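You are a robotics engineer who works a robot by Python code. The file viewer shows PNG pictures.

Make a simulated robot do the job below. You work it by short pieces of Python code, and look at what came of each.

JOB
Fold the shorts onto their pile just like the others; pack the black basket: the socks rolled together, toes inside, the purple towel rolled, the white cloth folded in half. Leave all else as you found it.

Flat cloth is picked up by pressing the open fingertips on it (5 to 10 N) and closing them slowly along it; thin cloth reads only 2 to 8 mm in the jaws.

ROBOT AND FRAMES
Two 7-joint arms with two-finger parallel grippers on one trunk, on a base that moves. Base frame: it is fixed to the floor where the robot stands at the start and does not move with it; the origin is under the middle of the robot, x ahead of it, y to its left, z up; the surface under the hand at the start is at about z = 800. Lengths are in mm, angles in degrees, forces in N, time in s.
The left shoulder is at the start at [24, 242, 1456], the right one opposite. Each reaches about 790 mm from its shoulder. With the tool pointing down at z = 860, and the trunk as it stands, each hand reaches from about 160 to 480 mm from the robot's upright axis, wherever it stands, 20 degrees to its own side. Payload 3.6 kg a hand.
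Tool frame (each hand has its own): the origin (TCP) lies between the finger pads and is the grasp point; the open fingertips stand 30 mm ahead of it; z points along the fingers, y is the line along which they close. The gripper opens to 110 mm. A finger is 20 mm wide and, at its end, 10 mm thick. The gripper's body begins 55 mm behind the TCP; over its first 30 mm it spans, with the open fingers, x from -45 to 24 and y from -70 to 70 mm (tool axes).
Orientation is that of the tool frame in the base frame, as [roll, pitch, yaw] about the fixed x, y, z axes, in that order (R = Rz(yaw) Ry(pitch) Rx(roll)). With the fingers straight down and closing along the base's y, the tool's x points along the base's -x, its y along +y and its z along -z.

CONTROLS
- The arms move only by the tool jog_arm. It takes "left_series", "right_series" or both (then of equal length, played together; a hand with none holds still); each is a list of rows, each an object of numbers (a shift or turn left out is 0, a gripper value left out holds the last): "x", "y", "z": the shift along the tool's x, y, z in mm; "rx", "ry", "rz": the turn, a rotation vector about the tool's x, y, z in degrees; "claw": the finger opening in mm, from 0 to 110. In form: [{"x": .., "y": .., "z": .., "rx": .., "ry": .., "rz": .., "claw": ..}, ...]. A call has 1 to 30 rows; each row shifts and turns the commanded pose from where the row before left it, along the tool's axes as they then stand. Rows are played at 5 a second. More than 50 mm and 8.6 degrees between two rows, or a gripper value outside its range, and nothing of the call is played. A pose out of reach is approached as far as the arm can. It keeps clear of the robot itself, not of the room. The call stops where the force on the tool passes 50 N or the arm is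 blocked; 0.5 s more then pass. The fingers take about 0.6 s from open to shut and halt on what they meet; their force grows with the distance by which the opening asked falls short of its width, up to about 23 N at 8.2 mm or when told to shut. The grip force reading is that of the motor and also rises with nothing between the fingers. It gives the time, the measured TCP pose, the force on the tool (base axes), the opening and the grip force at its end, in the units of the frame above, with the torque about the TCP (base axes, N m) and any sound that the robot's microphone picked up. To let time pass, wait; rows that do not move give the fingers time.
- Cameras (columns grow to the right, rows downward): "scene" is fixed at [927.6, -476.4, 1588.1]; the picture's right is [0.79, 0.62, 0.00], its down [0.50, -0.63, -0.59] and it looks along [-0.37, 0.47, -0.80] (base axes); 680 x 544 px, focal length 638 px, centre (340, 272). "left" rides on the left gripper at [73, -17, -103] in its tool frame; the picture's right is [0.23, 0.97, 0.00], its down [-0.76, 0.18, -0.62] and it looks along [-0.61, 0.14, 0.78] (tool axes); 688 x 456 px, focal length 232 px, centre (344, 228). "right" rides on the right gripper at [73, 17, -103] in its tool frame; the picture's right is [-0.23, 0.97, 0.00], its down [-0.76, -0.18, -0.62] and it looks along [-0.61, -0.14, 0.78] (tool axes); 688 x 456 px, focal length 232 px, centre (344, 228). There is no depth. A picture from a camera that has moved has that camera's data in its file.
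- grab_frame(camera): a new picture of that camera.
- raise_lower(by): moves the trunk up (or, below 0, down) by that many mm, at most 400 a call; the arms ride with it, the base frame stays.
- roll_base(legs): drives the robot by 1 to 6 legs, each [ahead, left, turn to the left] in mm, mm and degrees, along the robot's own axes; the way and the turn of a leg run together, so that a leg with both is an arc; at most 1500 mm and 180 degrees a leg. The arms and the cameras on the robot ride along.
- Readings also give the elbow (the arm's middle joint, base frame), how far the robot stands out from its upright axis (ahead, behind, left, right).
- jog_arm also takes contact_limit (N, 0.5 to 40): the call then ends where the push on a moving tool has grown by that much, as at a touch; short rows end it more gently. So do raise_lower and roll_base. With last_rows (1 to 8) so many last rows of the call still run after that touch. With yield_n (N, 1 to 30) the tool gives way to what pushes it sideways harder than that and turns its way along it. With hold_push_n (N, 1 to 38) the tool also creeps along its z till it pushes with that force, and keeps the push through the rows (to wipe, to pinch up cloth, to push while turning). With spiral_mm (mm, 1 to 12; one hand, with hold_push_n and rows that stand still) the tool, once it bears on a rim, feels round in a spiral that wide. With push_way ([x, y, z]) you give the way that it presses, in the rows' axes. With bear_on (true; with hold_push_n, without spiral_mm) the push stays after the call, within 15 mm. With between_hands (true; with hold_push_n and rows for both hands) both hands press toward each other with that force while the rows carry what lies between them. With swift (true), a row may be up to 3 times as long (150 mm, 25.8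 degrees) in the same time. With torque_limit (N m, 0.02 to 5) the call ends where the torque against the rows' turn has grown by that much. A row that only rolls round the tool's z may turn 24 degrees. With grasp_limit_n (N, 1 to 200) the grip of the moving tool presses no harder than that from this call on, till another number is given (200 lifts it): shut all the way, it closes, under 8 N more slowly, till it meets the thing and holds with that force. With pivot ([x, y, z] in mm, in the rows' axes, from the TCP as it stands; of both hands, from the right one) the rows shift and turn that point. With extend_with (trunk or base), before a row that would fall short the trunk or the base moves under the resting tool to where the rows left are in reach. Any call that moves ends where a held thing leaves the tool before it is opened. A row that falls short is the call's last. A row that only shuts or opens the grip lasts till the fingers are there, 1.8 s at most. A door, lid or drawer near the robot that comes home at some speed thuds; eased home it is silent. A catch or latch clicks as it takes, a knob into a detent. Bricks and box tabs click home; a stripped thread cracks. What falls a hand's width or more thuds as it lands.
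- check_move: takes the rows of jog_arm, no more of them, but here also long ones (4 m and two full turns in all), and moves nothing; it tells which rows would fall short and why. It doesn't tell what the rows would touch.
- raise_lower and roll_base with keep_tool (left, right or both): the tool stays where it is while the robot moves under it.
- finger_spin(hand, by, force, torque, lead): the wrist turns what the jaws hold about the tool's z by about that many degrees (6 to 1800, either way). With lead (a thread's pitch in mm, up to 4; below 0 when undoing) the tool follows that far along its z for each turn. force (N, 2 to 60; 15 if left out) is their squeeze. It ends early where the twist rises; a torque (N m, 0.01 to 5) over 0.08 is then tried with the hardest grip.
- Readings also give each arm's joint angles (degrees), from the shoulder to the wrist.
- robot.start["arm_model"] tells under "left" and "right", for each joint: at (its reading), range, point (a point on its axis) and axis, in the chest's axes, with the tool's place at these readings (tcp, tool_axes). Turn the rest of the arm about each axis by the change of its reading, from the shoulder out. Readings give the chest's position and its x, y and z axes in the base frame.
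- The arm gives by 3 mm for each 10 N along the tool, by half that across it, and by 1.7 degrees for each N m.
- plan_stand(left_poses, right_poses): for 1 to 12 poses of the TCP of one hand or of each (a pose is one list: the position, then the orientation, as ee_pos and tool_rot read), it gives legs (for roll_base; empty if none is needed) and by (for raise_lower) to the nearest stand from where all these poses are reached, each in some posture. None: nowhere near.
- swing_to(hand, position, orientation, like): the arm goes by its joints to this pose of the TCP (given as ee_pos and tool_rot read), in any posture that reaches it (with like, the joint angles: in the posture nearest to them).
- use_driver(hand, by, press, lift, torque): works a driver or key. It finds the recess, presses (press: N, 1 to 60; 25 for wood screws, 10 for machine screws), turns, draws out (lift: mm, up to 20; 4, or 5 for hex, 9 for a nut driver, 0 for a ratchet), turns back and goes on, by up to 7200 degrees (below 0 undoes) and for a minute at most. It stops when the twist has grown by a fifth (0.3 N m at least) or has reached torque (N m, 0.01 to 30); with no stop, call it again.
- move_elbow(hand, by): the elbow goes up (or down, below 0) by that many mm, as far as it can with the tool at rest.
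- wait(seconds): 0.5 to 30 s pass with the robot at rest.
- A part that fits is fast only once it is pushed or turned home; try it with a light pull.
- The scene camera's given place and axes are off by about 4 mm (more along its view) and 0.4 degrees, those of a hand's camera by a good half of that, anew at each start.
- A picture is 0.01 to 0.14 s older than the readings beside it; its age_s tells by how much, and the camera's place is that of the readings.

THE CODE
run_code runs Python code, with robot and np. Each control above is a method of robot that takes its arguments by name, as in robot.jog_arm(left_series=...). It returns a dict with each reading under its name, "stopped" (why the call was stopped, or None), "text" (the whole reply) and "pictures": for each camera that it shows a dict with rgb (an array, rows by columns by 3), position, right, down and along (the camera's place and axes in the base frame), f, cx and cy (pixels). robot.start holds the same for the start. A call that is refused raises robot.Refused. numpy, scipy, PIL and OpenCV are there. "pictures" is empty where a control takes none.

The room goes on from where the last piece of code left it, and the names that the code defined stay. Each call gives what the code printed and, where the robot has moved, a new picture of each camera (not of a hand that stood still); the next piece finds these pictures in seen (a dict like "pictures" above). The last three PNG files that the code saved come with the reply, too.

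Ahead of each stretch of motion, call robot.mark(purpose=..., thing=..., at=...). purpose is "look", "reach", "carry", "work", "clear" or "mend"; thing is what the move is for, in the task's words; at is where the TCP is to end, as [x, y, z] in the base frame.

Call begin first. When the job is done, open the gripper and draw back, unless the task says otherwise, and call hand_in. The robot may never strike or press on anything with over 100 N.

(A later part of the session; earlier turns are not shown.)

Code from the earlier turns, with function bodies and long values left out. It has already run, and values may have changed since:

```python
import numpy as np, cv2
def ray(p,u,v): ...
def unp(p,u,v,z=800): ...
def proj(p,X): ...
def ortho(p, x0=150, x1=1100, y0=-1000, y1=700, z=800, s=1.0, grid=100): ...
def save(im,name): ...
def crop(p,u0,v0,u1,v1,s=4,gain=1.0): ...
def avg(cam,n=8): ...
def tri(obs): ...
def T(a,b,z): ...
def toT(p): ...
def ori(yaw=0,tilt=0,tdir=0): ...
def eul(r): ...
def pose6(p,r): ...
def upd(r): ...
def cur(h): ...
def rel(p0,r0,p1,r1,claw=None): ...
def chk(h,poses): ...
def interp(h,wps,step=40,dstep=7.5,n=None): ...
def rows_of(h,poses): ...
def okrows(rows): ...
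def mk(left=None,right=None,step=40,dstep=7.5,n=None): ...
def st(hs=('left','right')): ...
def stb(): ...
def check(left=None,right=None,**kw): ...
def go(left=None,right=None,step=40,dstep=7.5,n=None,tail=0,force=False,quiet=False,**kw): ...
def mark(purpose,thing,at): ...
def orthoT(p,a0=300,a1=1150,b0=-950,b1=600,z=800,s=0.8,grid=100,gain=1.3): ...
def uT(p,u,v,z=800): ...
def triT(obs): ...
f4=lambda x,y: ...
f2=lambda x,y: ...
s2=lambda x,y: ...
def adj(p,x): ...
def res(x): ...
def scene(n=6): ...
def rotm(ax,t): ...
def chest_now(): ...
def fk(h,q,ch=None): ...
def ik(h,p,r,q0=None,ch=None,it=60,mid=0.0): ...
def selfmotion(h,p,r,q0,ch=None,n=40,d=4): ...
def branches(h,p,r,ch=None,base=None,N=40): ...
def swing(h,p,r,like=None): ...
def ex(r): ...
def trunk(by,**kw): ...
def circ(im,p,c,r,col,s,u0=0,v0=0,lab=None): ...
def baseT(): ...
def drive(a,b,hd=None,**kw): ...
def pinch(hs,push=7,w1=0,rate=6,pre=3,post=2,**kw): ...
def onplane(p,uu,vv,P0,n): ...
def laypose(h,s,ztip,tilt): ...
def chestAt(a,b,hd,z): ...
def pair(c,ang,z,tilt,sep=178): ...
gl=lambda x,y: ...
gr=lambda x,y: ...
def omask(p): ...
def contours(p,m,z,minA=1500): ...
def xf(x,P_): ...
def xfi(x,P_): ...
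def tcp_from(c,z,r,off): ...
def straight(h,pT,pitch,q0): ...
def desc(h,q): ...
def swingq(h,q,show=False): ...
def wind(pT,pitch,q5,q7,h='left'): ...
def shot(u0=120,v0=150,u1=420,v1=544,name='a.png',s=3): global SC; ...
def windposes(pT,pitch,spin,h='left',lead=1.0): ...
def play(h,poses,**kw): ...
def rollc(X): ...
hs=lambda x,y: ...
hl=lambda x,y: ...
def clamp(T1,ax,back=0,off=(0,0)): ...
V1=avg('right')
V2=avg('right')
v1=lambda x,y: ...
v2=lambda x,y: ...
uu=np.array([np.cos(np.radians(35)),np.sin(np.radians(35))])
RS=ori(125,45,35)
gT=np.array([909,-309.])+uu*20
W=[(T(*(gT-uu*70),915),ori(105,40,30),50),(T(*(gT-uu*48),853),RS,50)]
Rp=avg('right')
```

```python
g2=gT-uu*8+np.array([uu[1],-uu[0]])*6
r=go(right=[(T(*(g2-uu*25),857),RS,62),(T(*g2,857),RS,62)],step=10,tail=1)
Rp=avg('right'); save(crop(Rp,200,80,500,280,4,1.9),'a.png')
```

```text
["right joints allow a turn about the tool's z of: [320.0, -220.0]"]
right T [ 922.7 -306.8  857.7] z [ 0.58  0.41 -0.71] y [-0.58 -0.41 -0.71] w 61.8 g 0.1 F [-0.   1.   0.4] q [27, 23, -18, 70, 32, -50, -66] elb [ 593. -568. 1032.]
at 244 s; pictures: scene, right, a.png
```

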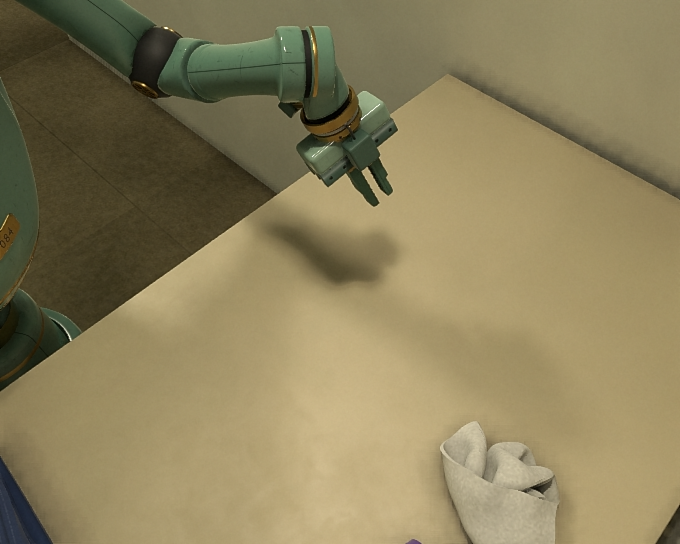

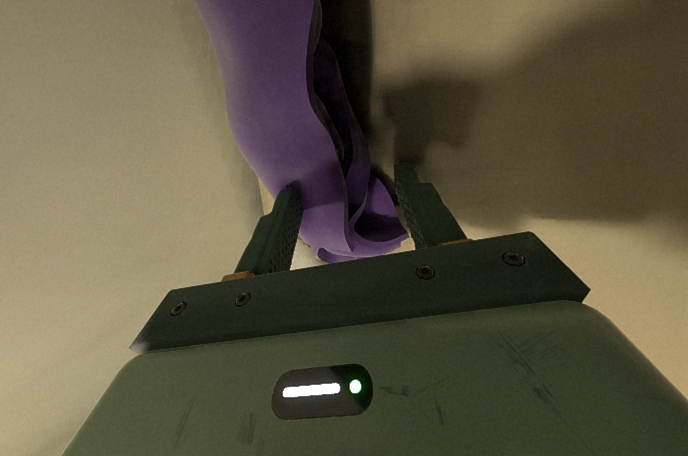

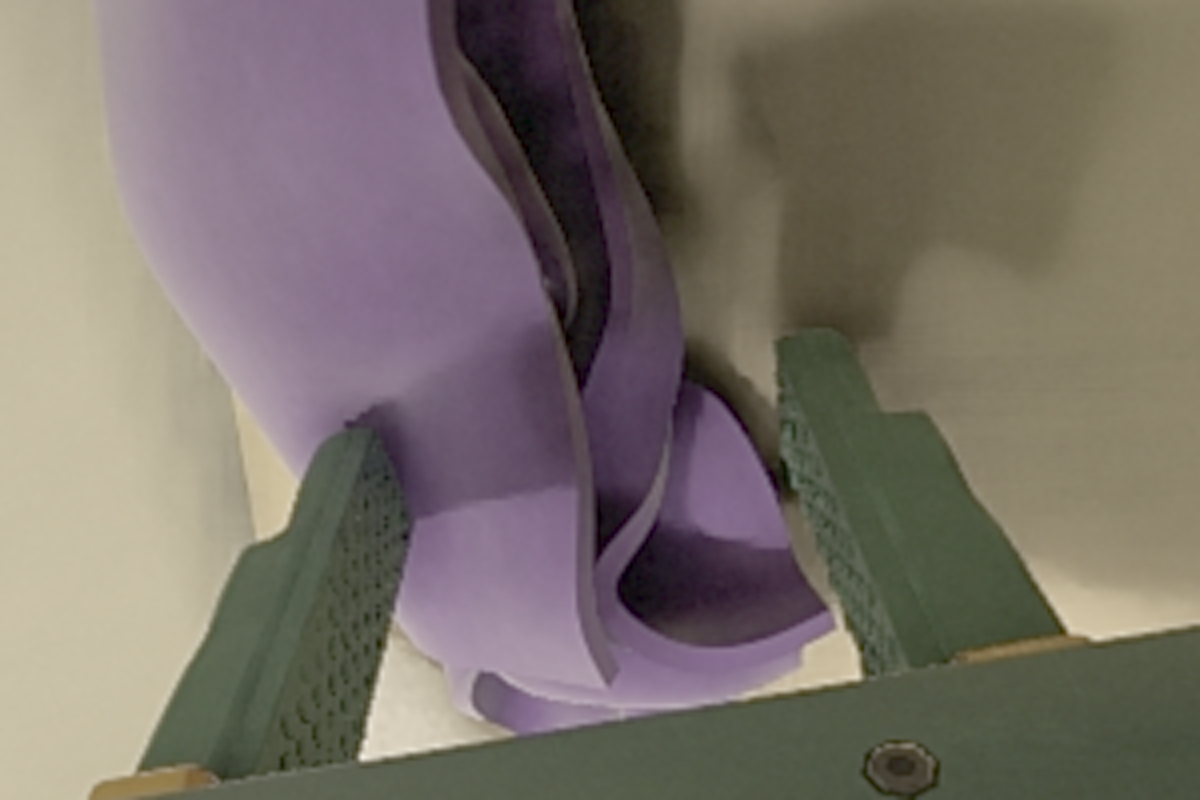

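```python
r=upd(robot.jog_arm(right_series=[{'claw':c} for c in (50,38,26,14,0)]+[{'x':0}]*3)); ex(r); st(['right'])
Rp=avg('right'); save(crop(Rp,200,80,500,280,4,1.9),'a.png')
```

```text
right T [ 923.1 -306.7  857.6] z [ 0.58  0.41 -0.71] y [-0.58 -0.41 -0.71] w 4.2 g 22.8 F [0.1 0.6 0.9] q [27, 23, -18, 70, 32, -50, -66] elb [ 593. -568. 1033.]
at 247 s; pictures: scene, right, a.png
```

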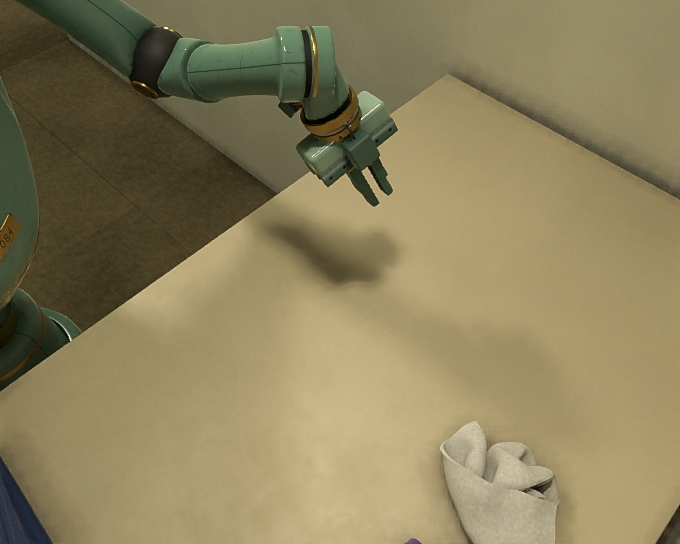

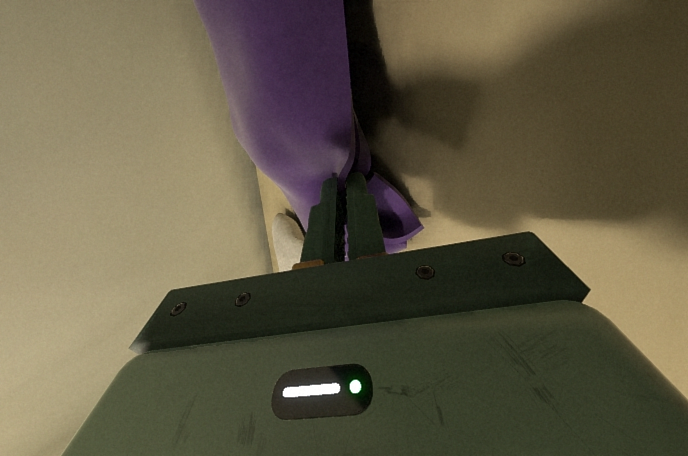

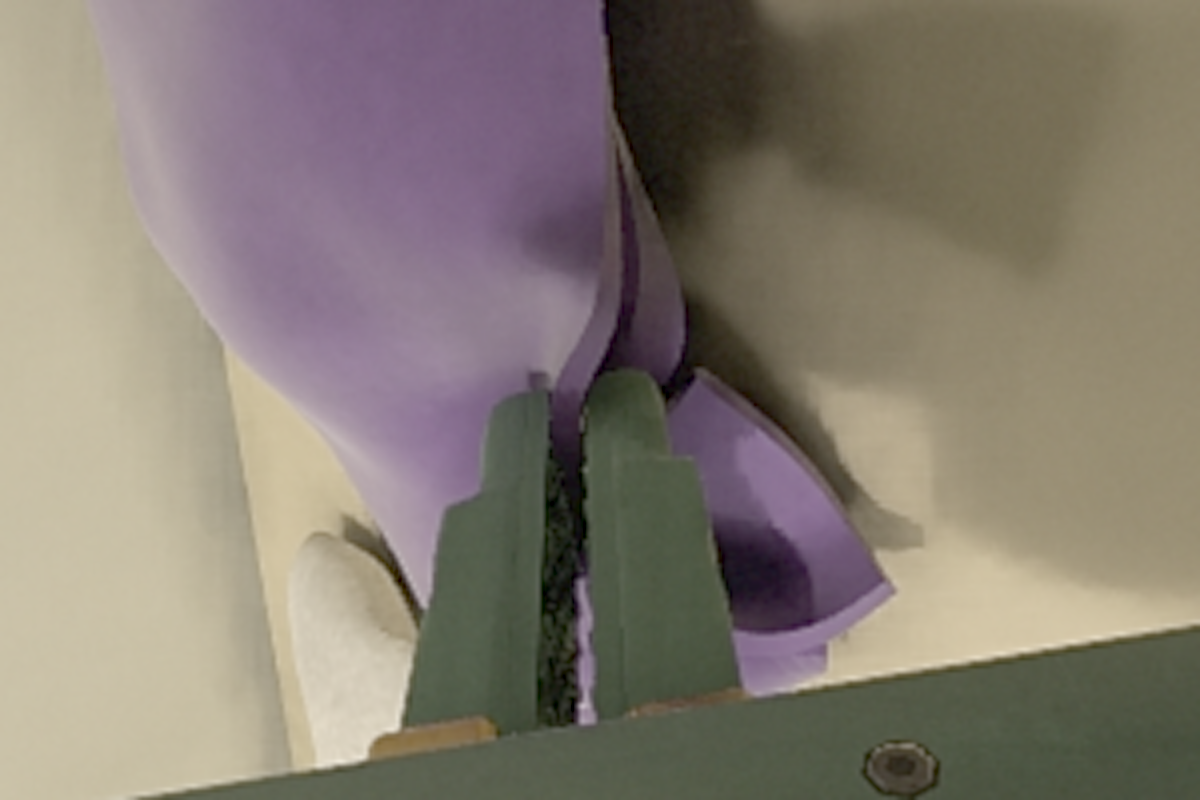

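```python
mark('work','the purple towel (lift it by a corner)',T(760,-200,1330))
r=go(right=[(T(920,-305,900),RS),(T(880,-285,1060),ori(125,55,35))],step=20)
```

```text
["right joints allow a turn about the tool's z of: [100.0, -210.0]"]
right T [ 879.6 -285.6 1059.9] z [ 0.67  0.47 -0.57] y [-0.48 -0.32 -0.82] w 4.2 g 23.0 F [-0.1  0.6 -0.5] q [26, 23, -10, 108, 38, -84, -48] elb [ 592. -574. 1032.]
at 249 s; pictures: scene, right
```

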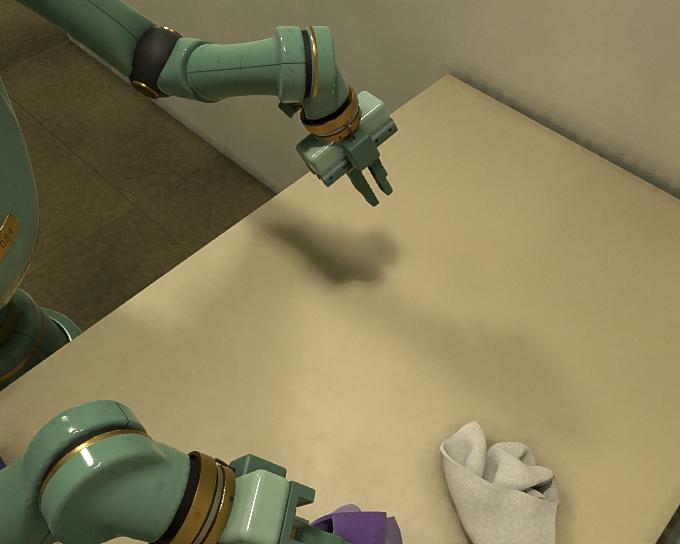

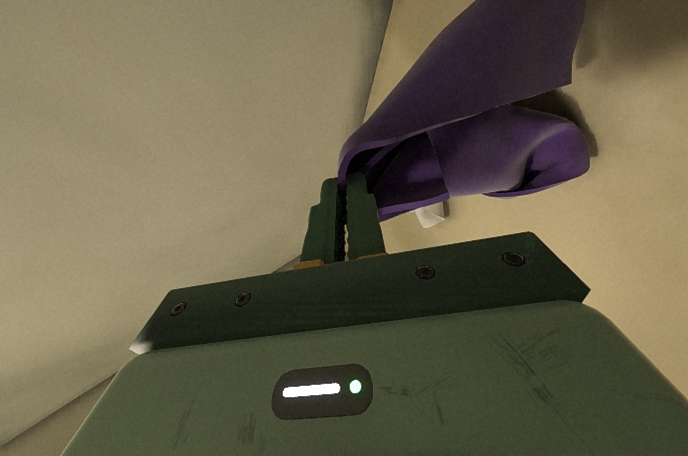

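```python
trunk(210)
drive(110,-20,0)
Lp=avg('left'); Rp=avg('right')
```

```text
left T [ 589.5   81.7 1201.2] z [ 0.32  0.28 -0.9 ] y [0.18 0.92 0.35] w 12.8 g 0.1 F [-0.3  0.1 -0.2] q [36, 10, -25, 88, 50, -117, 14] elb [ 263.  -21. 1267.]
right T [ 879.5 -285.6 1268.7] z [ 0.67  0.47 -0.57] y [-0.47 -0.32 -0.82] w 4.2 g 23.3 F [-0.1  0.9  0.2] q [31, 35, -27, 102, 39, -76, -36] elb [ 621. -619. 1289.]
base [ 239.9 -382.3    0. ] hd 35.0 chest [ 243. -381. 1501.] bow 0.4 trunk [-615.0, 148.0] out [610.0, 280.0, 350.0, 490.0] t 254.2
left T [ 664.2  160.5 1201.9] z [ 0.42  0.04 -0.9 ] y [0.67 0.65 0.35] w 12.8 g 0.1 F [-0.1 -0.   0.4] q [36, 10, -25, 88, 50, -117, 14] elb [ 338.  263. 1267.]
right T [ 691.5 -307.1 1270. ] z [ 0.82 -0.   -0.57] y [-0.57  0.01 -0.82] w 4.1 g 22.5 F [0.3 0.7 0. ] q [31, 35, -27, 102, 40, -76, -36] elb [ 289. -433. 1290.]
base [112.4 -23.    0. ] hd 0.2 chest [ 115.  -21. 1501.] bow 0.3 trunk [-615.0, 148.0] out [610.0, 280.0, 350.0, 490.0] t 257.6
at 258 s; pictures: scene, right, left
```

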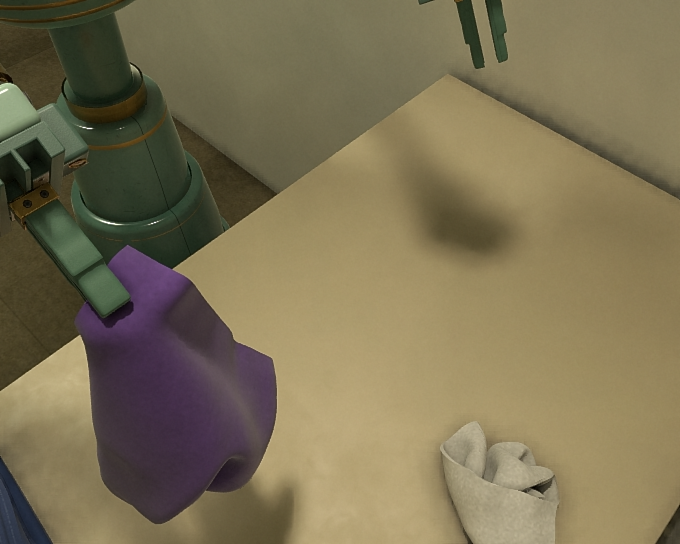

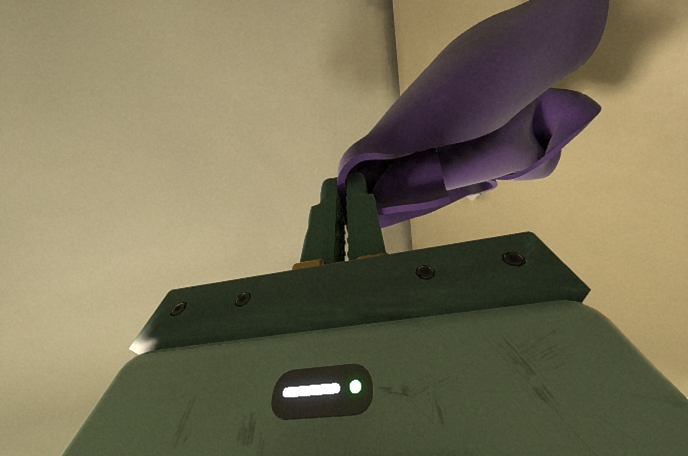

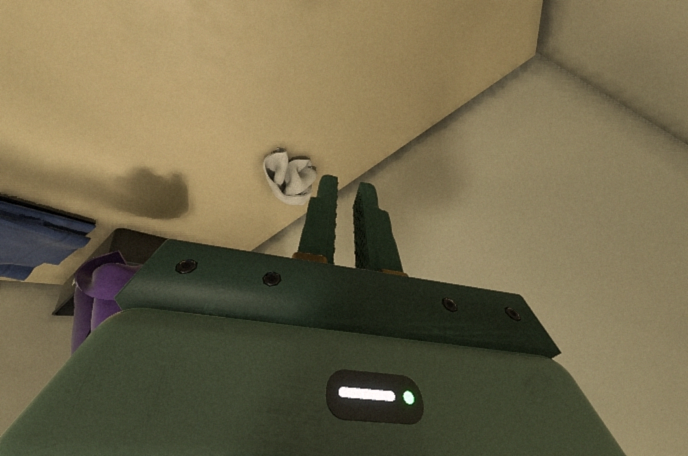

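```python
mark('reach','the purple towel (second corner)',T(560,70,1130))
r=go(left=[(T(545,90,1120),ori(20,80,-70),60)],right=[(T(640,-170,1290),ori(100,50,10))],step=30)
upd(robot.wait(seconds=1)); Lp=avg('left'); Rp=avg('right'); SC=scene(4)
save(crop(Lp,100,0,600,280,2.6,1.9),'a.png'); save(crop(Rp,300,0,688,260,3,2.1),'b.png')
```

```text
["left joints allow a turn about the tool's z of: [10.0, -180.0]", "right joints allow a turn about the tool's z of: [100.0, -210.0]"]
left T [ 545.1   89.2 1119.9] z [ 0.34 -0.93 -0.17] y [-0.06  0.16 -0.98] w 59.8 g 0.1 F [ 0.6 -0.5  0.1] q [8, -6, 16, 81, 104, -102, 30] elb [ 203.  195. 1197.]
right T [ 639.6 -170.4 1289.8] z [ 0.75  0.14 -0.64] y [-0.63 -0.11 -0.77] w 4.1 g 22.9 F [ 0.8  0.7 -0.3] q [34, 24, -35, 113, 46, -98, -27] elb [ 317. -376. 1273.]
at 263 s; pictures: scene, right, left, a.png, b.png
```

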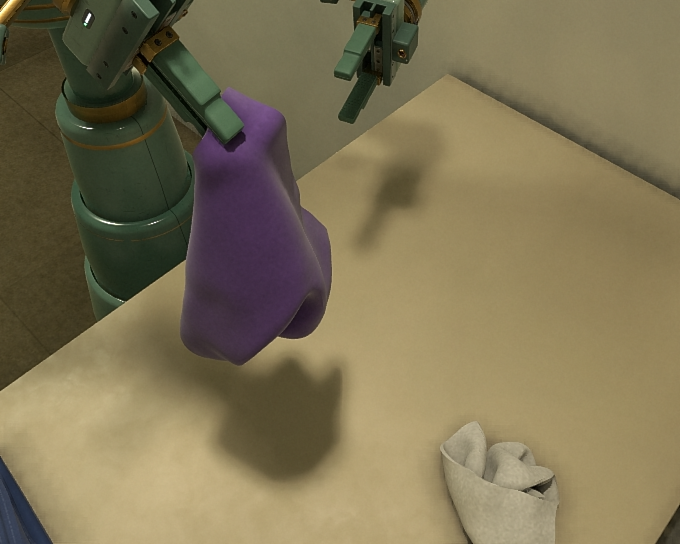

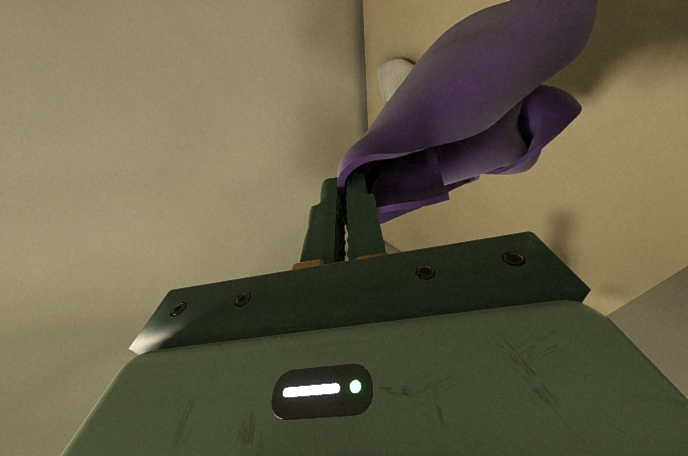

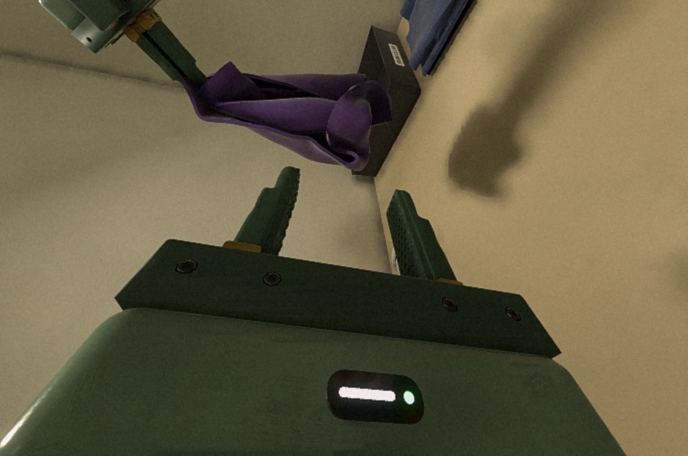

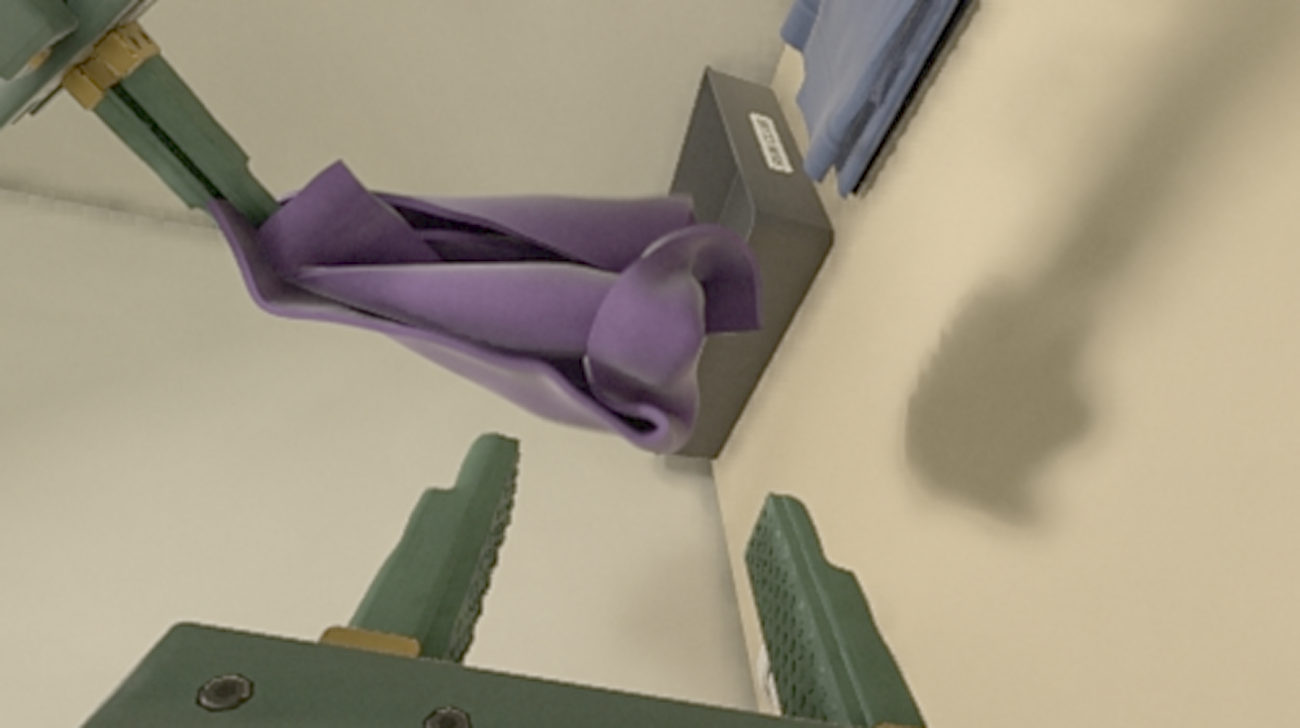

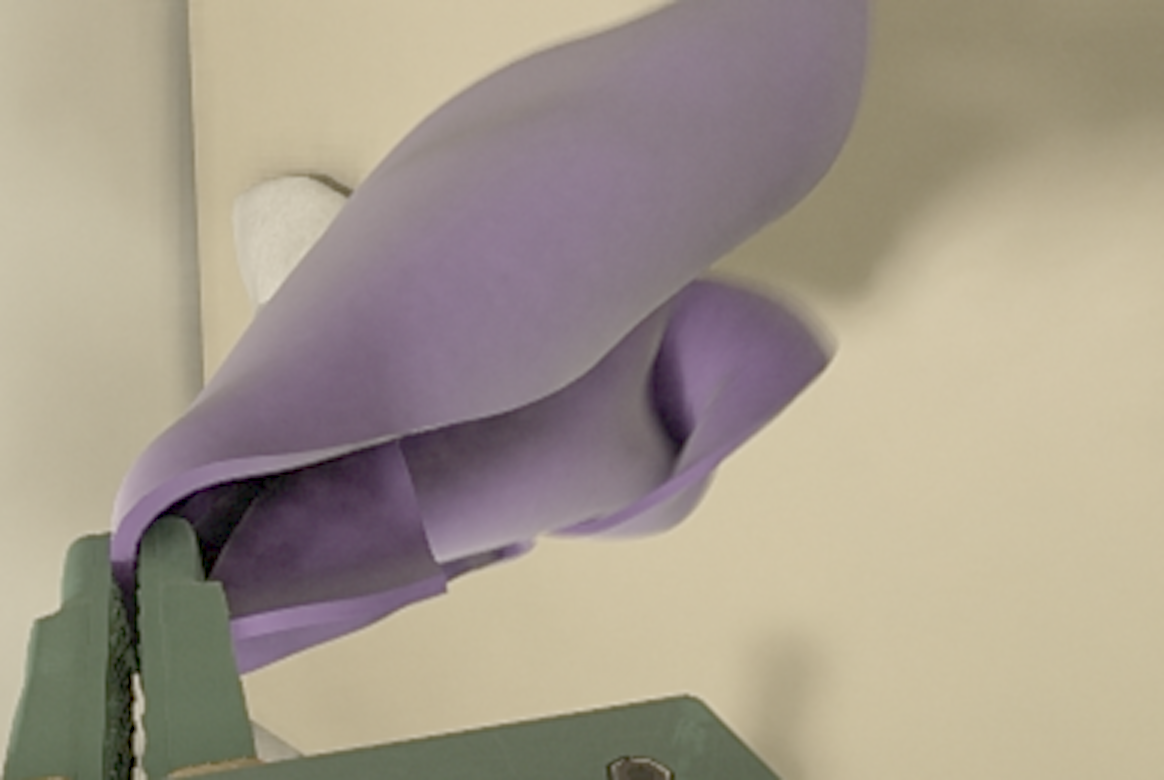

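```python
upd(robot.wait(seconds=1.5)); Lp=avg('left',4); Rp=avg('right',4); SC=scene(3)
save(np.ascontiguousarray(np.rot90(crop(Lp,170,30,420,190,5,2.0),-1)),'a.png'); save(crop(Rp,330,0,630,240,4,2.2),'b.png'); save(crop(SC,150,70,360,380,3.3,1.8),'c.png')
```

```text
at 267 s; pictures: scene, a.png, b.png, c.png
```

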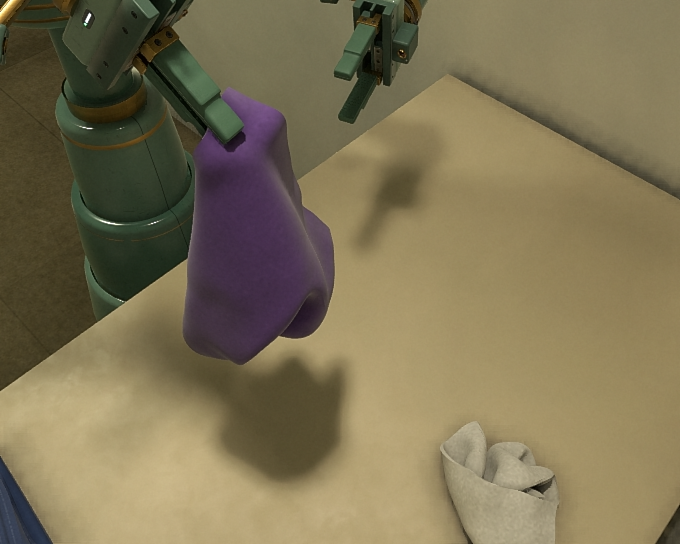

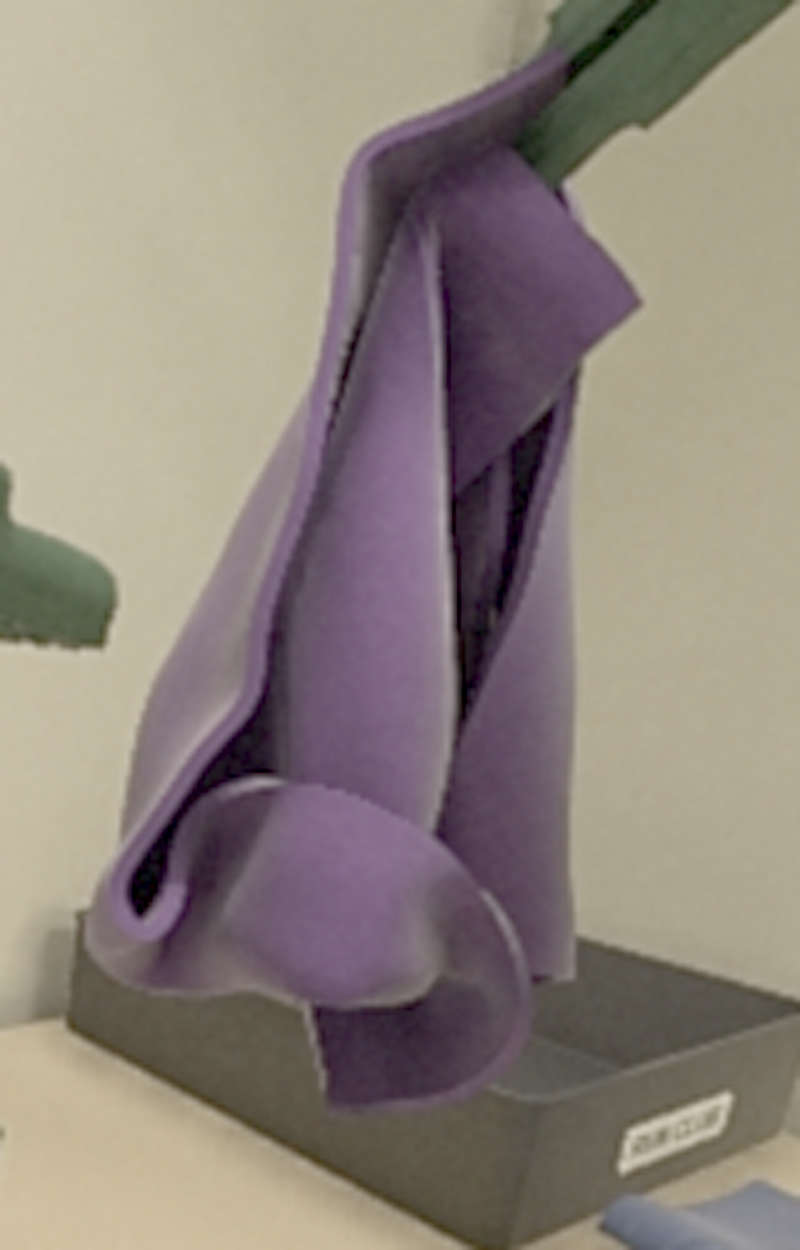

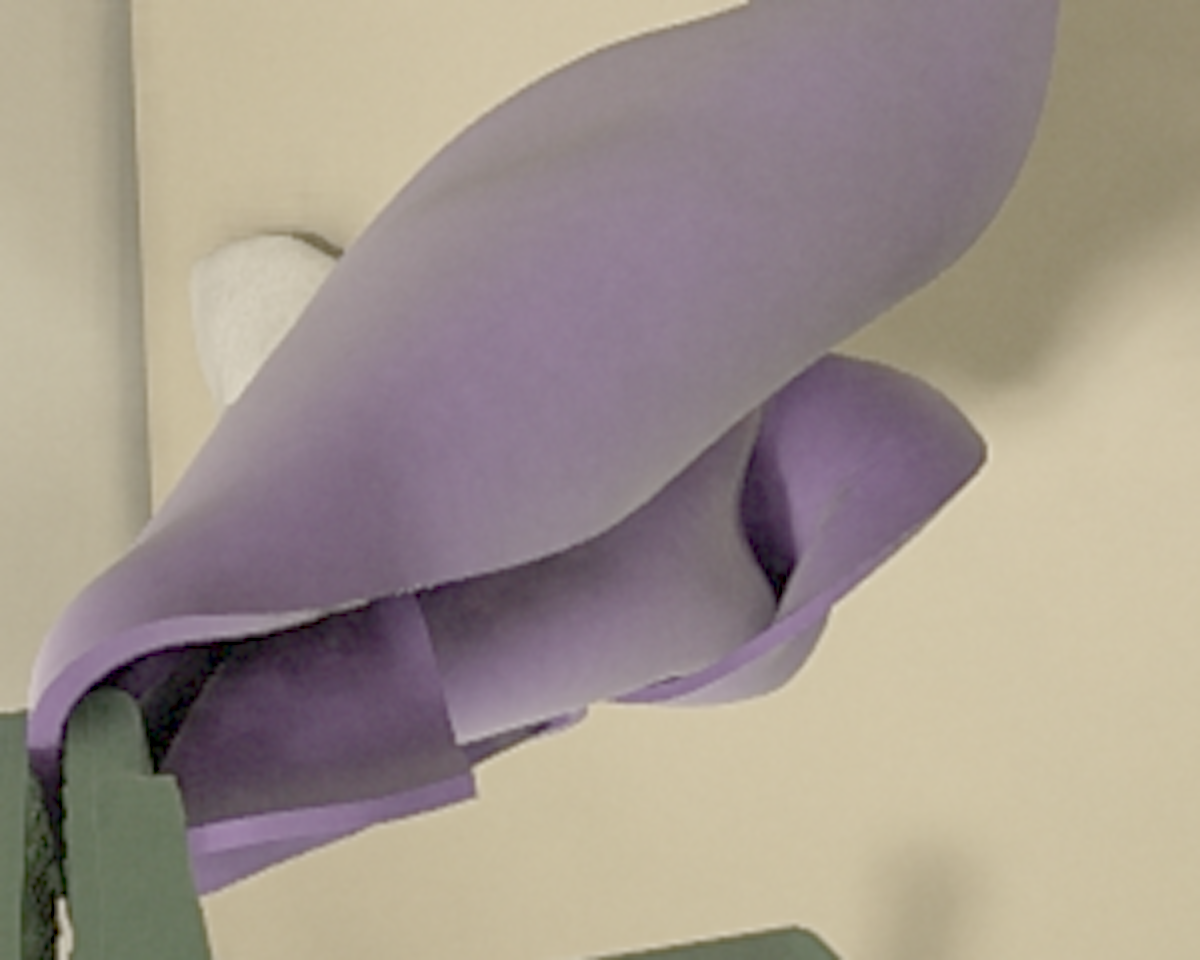

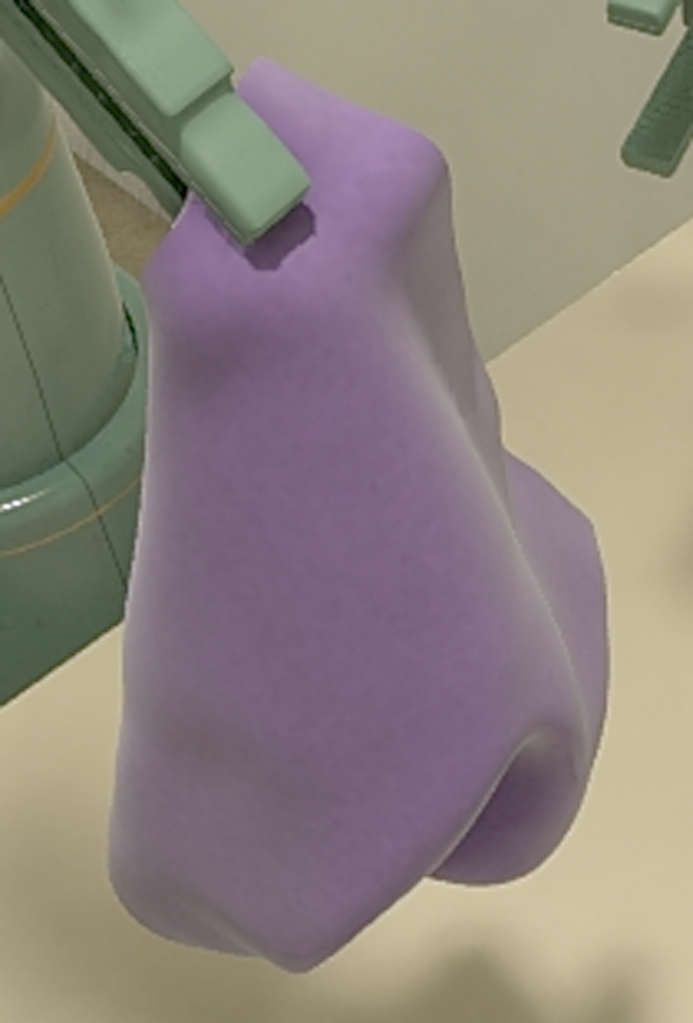

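```python
Lp=avg('left',4); Rp=avg('right',4); SC=scene(4)
save(crop(Lp,0,0,688,456,1.5,1.3),'L.png'); save(crop(Rp,0,0,688,456,1.5,1.3),'R.png'); save(crop(SC,0,0,680,544,1.5,1.2),'S.png')
st(['left','right'])
```

```text
left T [ 544.9   89.6 1120.2] z [ 0.34 -0.93 -0.17] y [-0.06  0.16 -0.98] w 59.8 g 0.0 F [ 0.2 -0.7  0.2] q [8, -6, 16, 82, 104, -102, 30] elb [ 203.  196. 1197.]
right T [ 639.4 -170.8 1290.2] z [ 0.75  0.14 -0.64] y [-0.63 -0.11 -0.77] w 4.1 g 23.6 F [ 0.5  0.6 -0.3] q [34, 24, -35, 113, 46, -98, -27] elb [ 317. -376. 1274.]
at 267 s; pictures: L.png, R.png, S.png
```

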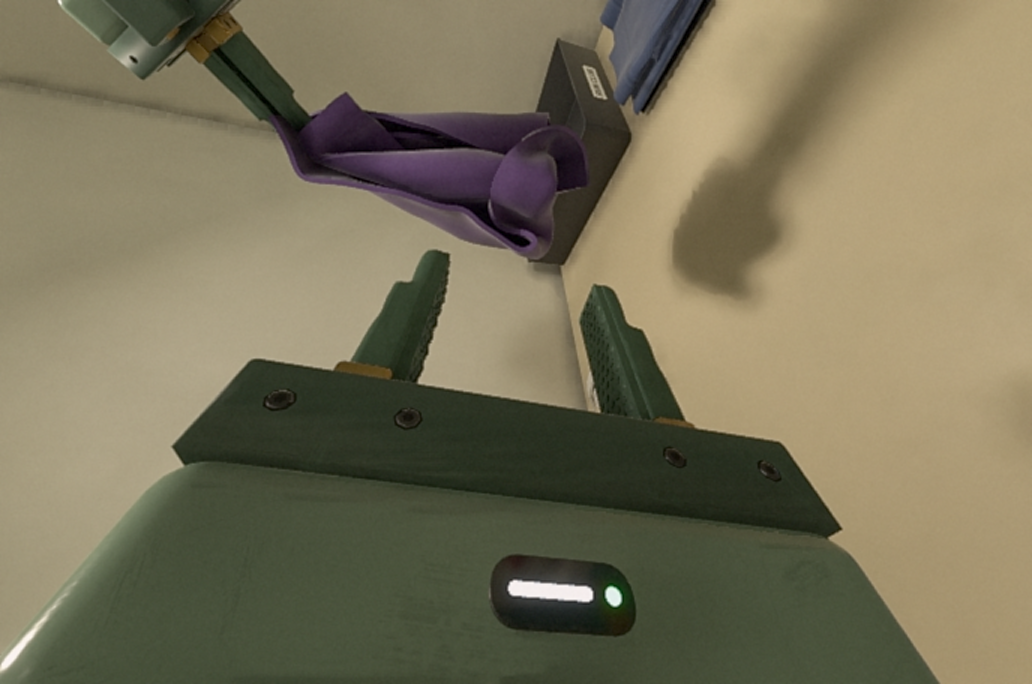

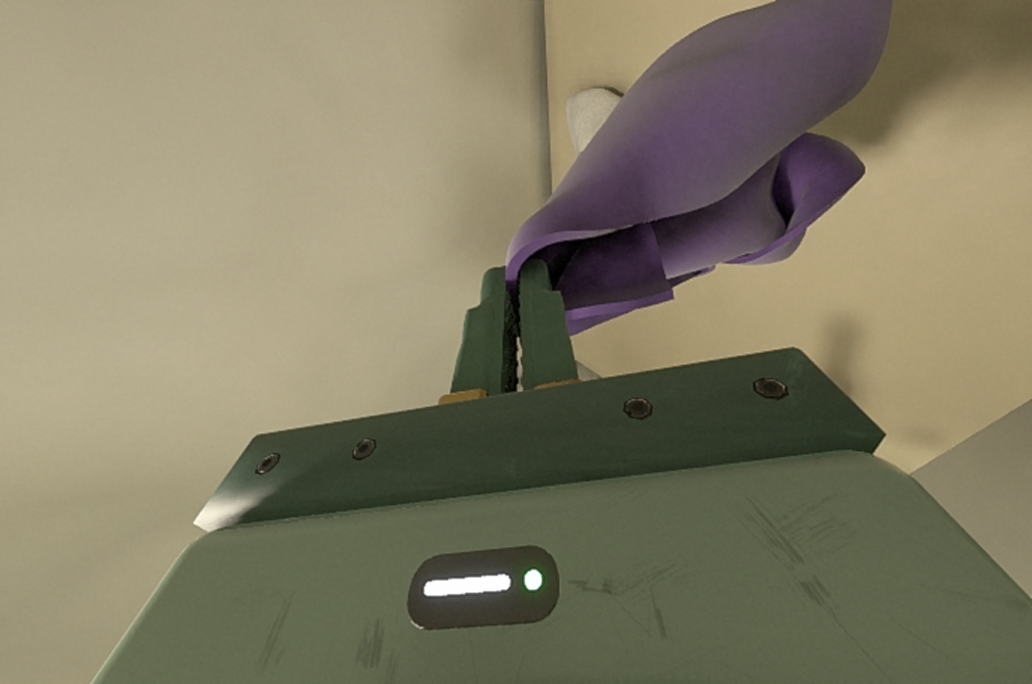

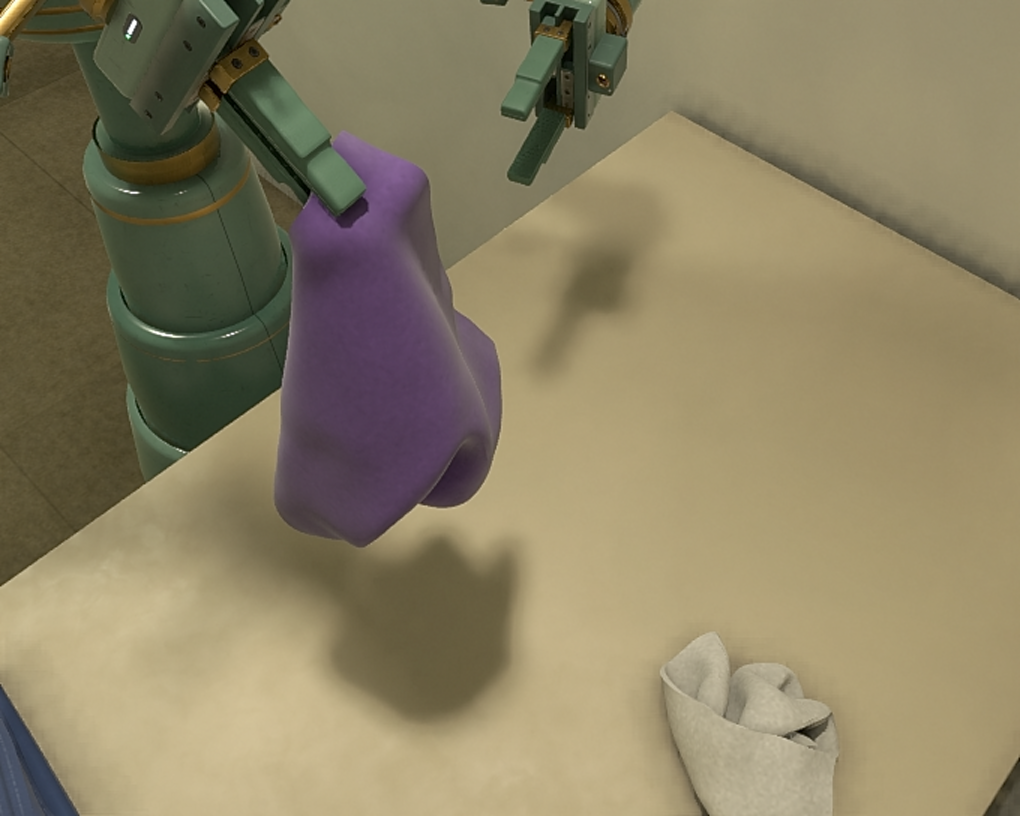

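```python
Lp=avg('left',10); Rp=avg('right',10); SC=scene(8)
save(crop(Lp,160,30,420,190,5,1.6),'L.png'); save(crop(Rp,320,40,600,240,4.5,1.6),'R.png'); save(crop(SC,160,60,360,380,3.5,1.4),'S.png')
print(triT([(Lp,230,62),(Rp,449,199),(SC,229,87)]))
print(triT([(Lp,230,62),(Rp,449,199)]))
print(triT([(Lp,365,75),(Rp,477,178)]))
print(triT([(Lp,391,124),(Rp,576,113)]))
for n_,p_ in (('L',Lp),('R',Rp),('S',SC)): print(n_,toT(p_['position']).round())
```

```text
(array([ 604.4, -137.3, 1231. ]), [[-13.6, 3.2], [0.9, 32.6], [-11.6, 37.4]])
(array([ 611.3, -158.4, 1223.1]), [[-1.8, 1.9], [5.0, -2.0]])
(array([ 603.1, -108.8, 1089.5]), [[-23.6, 31.7], [48.6, -4.0]])
(array([ 612.8, -133.3, 1005.9]), [[4.8, -8.8], [-16.4, 4.0]])
L [ 443.  157. 1154.]
R [ 563. -259. 1343.]
S [ 970. -369. 1588.]
at 267 s; pictures: L.png, R.png, S.png
```

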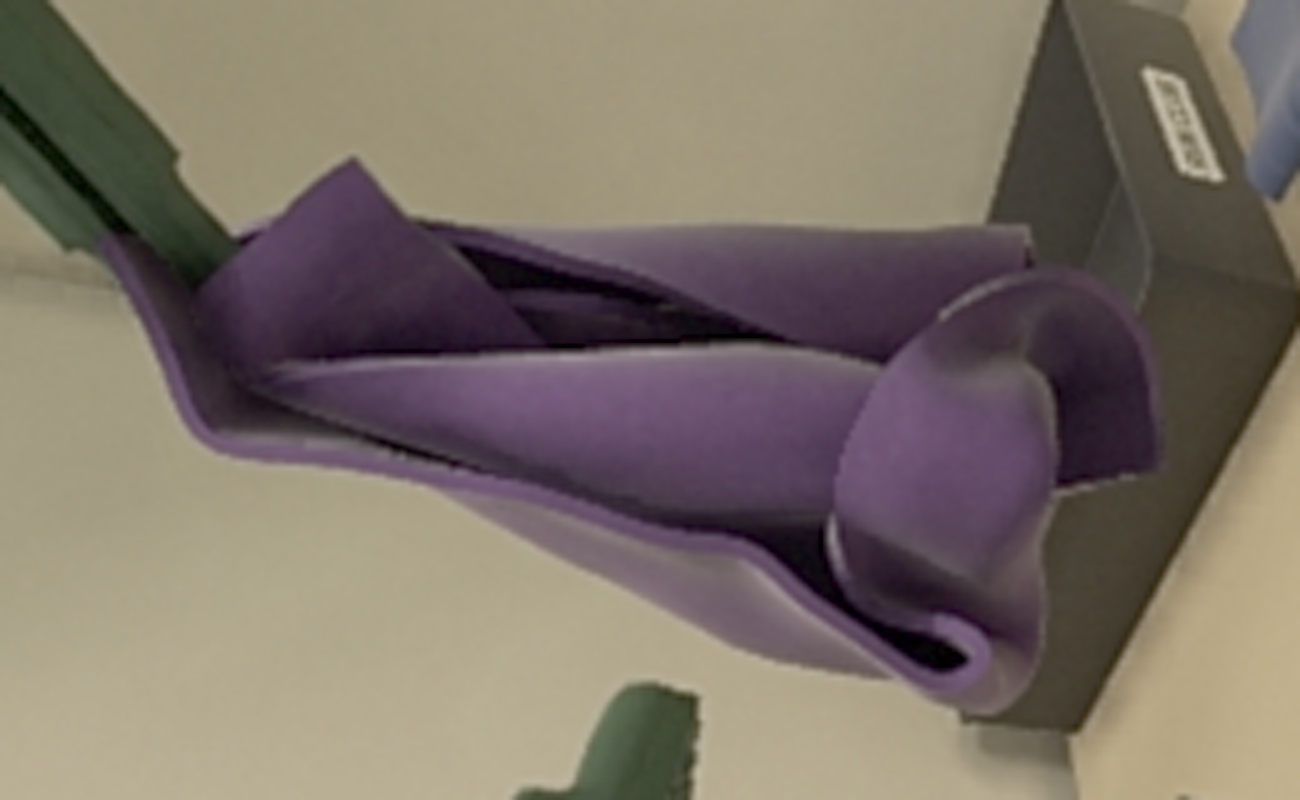

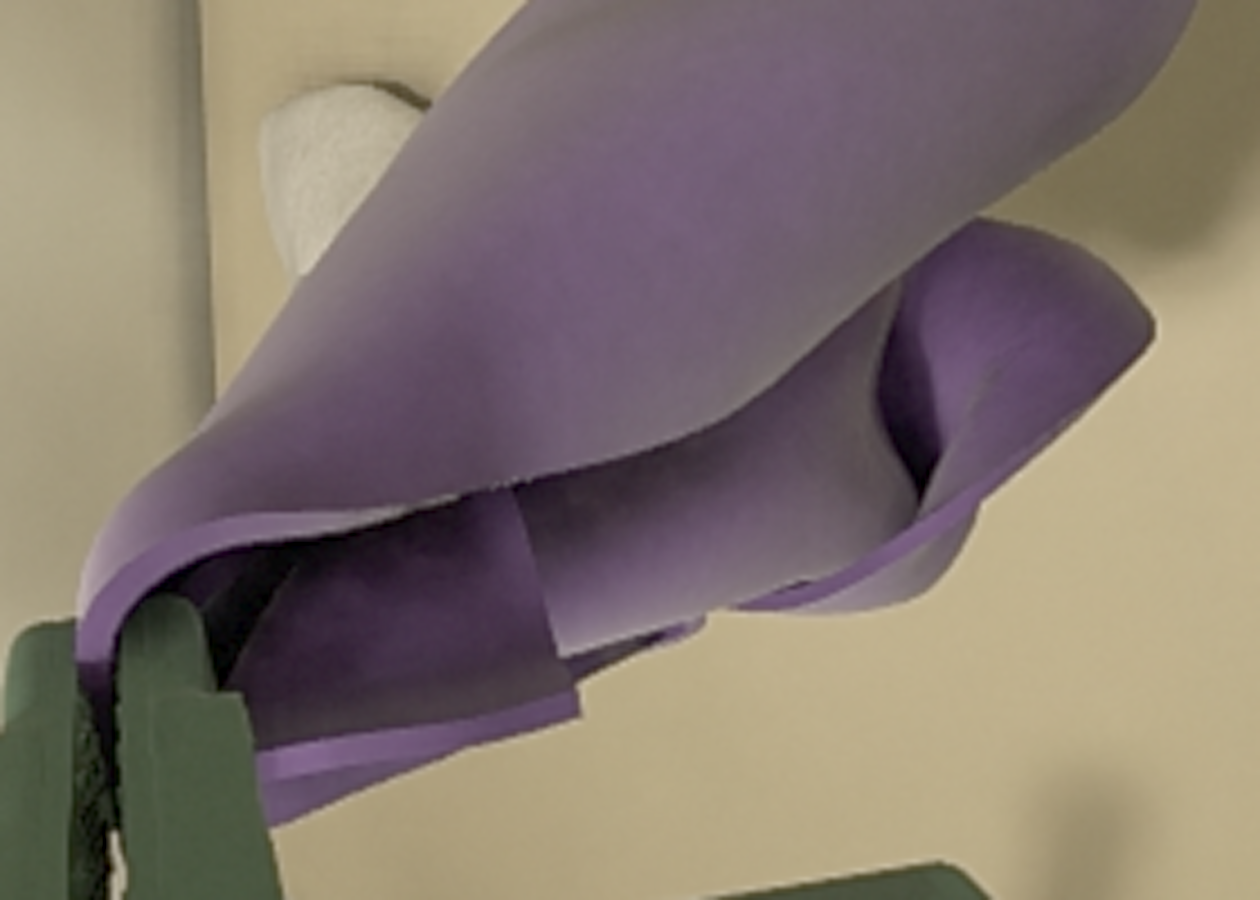

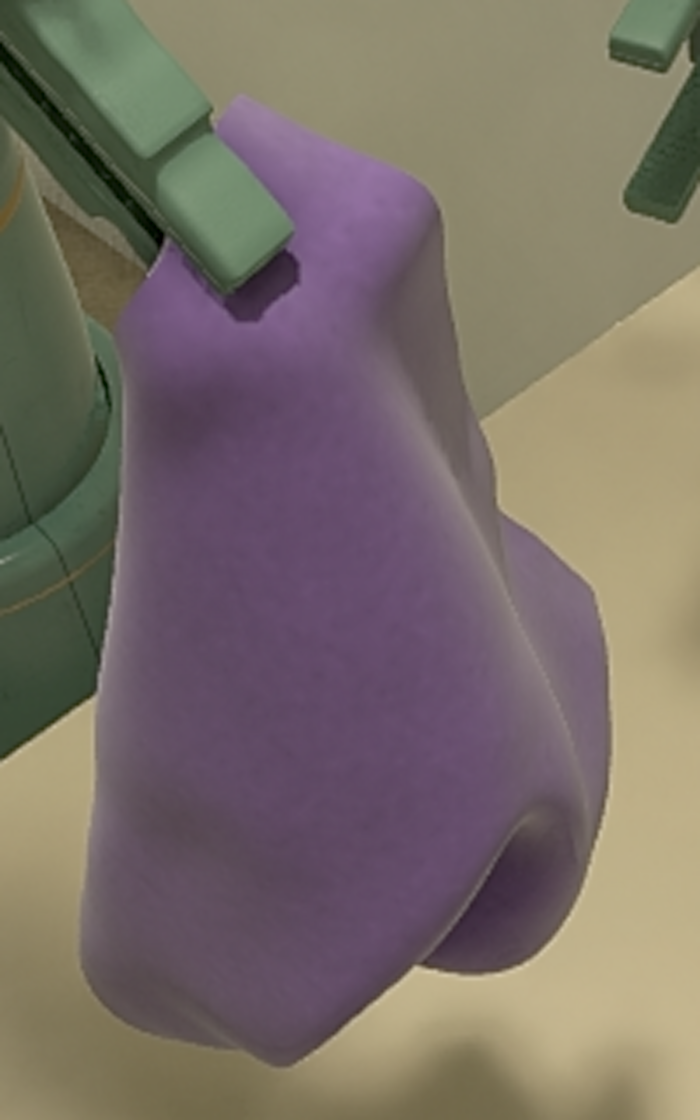

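```python
pr,rr=cur('right')
def inR(t): return rr.inv().apply(T(*t)-pr).round(1)
for nm,ob in (('C1',[(Lp,181,77),(SC,228.5,87)]),('edge',[(Lp,201,117),(SC,283,114)]),('C2',[(Lp,230.5,61.5),(Rp,448.5,198)])):
    X,e=triT(ob); print(nm,X,e,inR(X))
# overlay right finger outline for check
def ov(p,pts,u0,v0,u1,v1,s,g=1.5):
    im=crop(p,u0,v0,u1,v1,s,g).copy()
    for q in pts:
        u,v,_=proj(p,np.array([q])); cv2.circle(im,(int((u[0]-u0+.5)*s),int((v[0]-v0+.5)*s)),3,(255,255,0),-1)
    return im
pts=[pr+rr.apply([x,y,30]) for x in(-10,10) for y in(-12,-2,2,12)]+[pr+rr.apply([x,y,0]) for x in(-10,10) for y in(-2,2)]
save(ov(Lp,pts,140,20,270,130,8),'L.png'); save(ov(SC,pts,170,60,300,170,8),'S.png')
print(toT(rr.apply([1,0,0])),toT(rr.apply([0,1,0])),toT(rr.apply([0,0,1])))
```

```text
C1 [ 618.7 -128.5 1269.2] [[-2.5, -2.7], [2.5, 3.0]] [-45.2  24.5   3.7]
edge [ 648.8 -102.5 1248.3] [[0.2, 0.4], [-0.5, -0.2]] [-65.5  18.6  43.4]
C2 [ 611.5 -159.3 1223. ] [[-2.1, 2.2], [5.7, -2.3]] [-16.   67.8  23.8]
[ 0.17622473 -0.98434377 -0.00349065] [-0.63319906 -0.11064362 -0.76603978] [ 0.75366026  0.13720543 -0.64278369]
at 267 s; pictures: L.png, S.png
```

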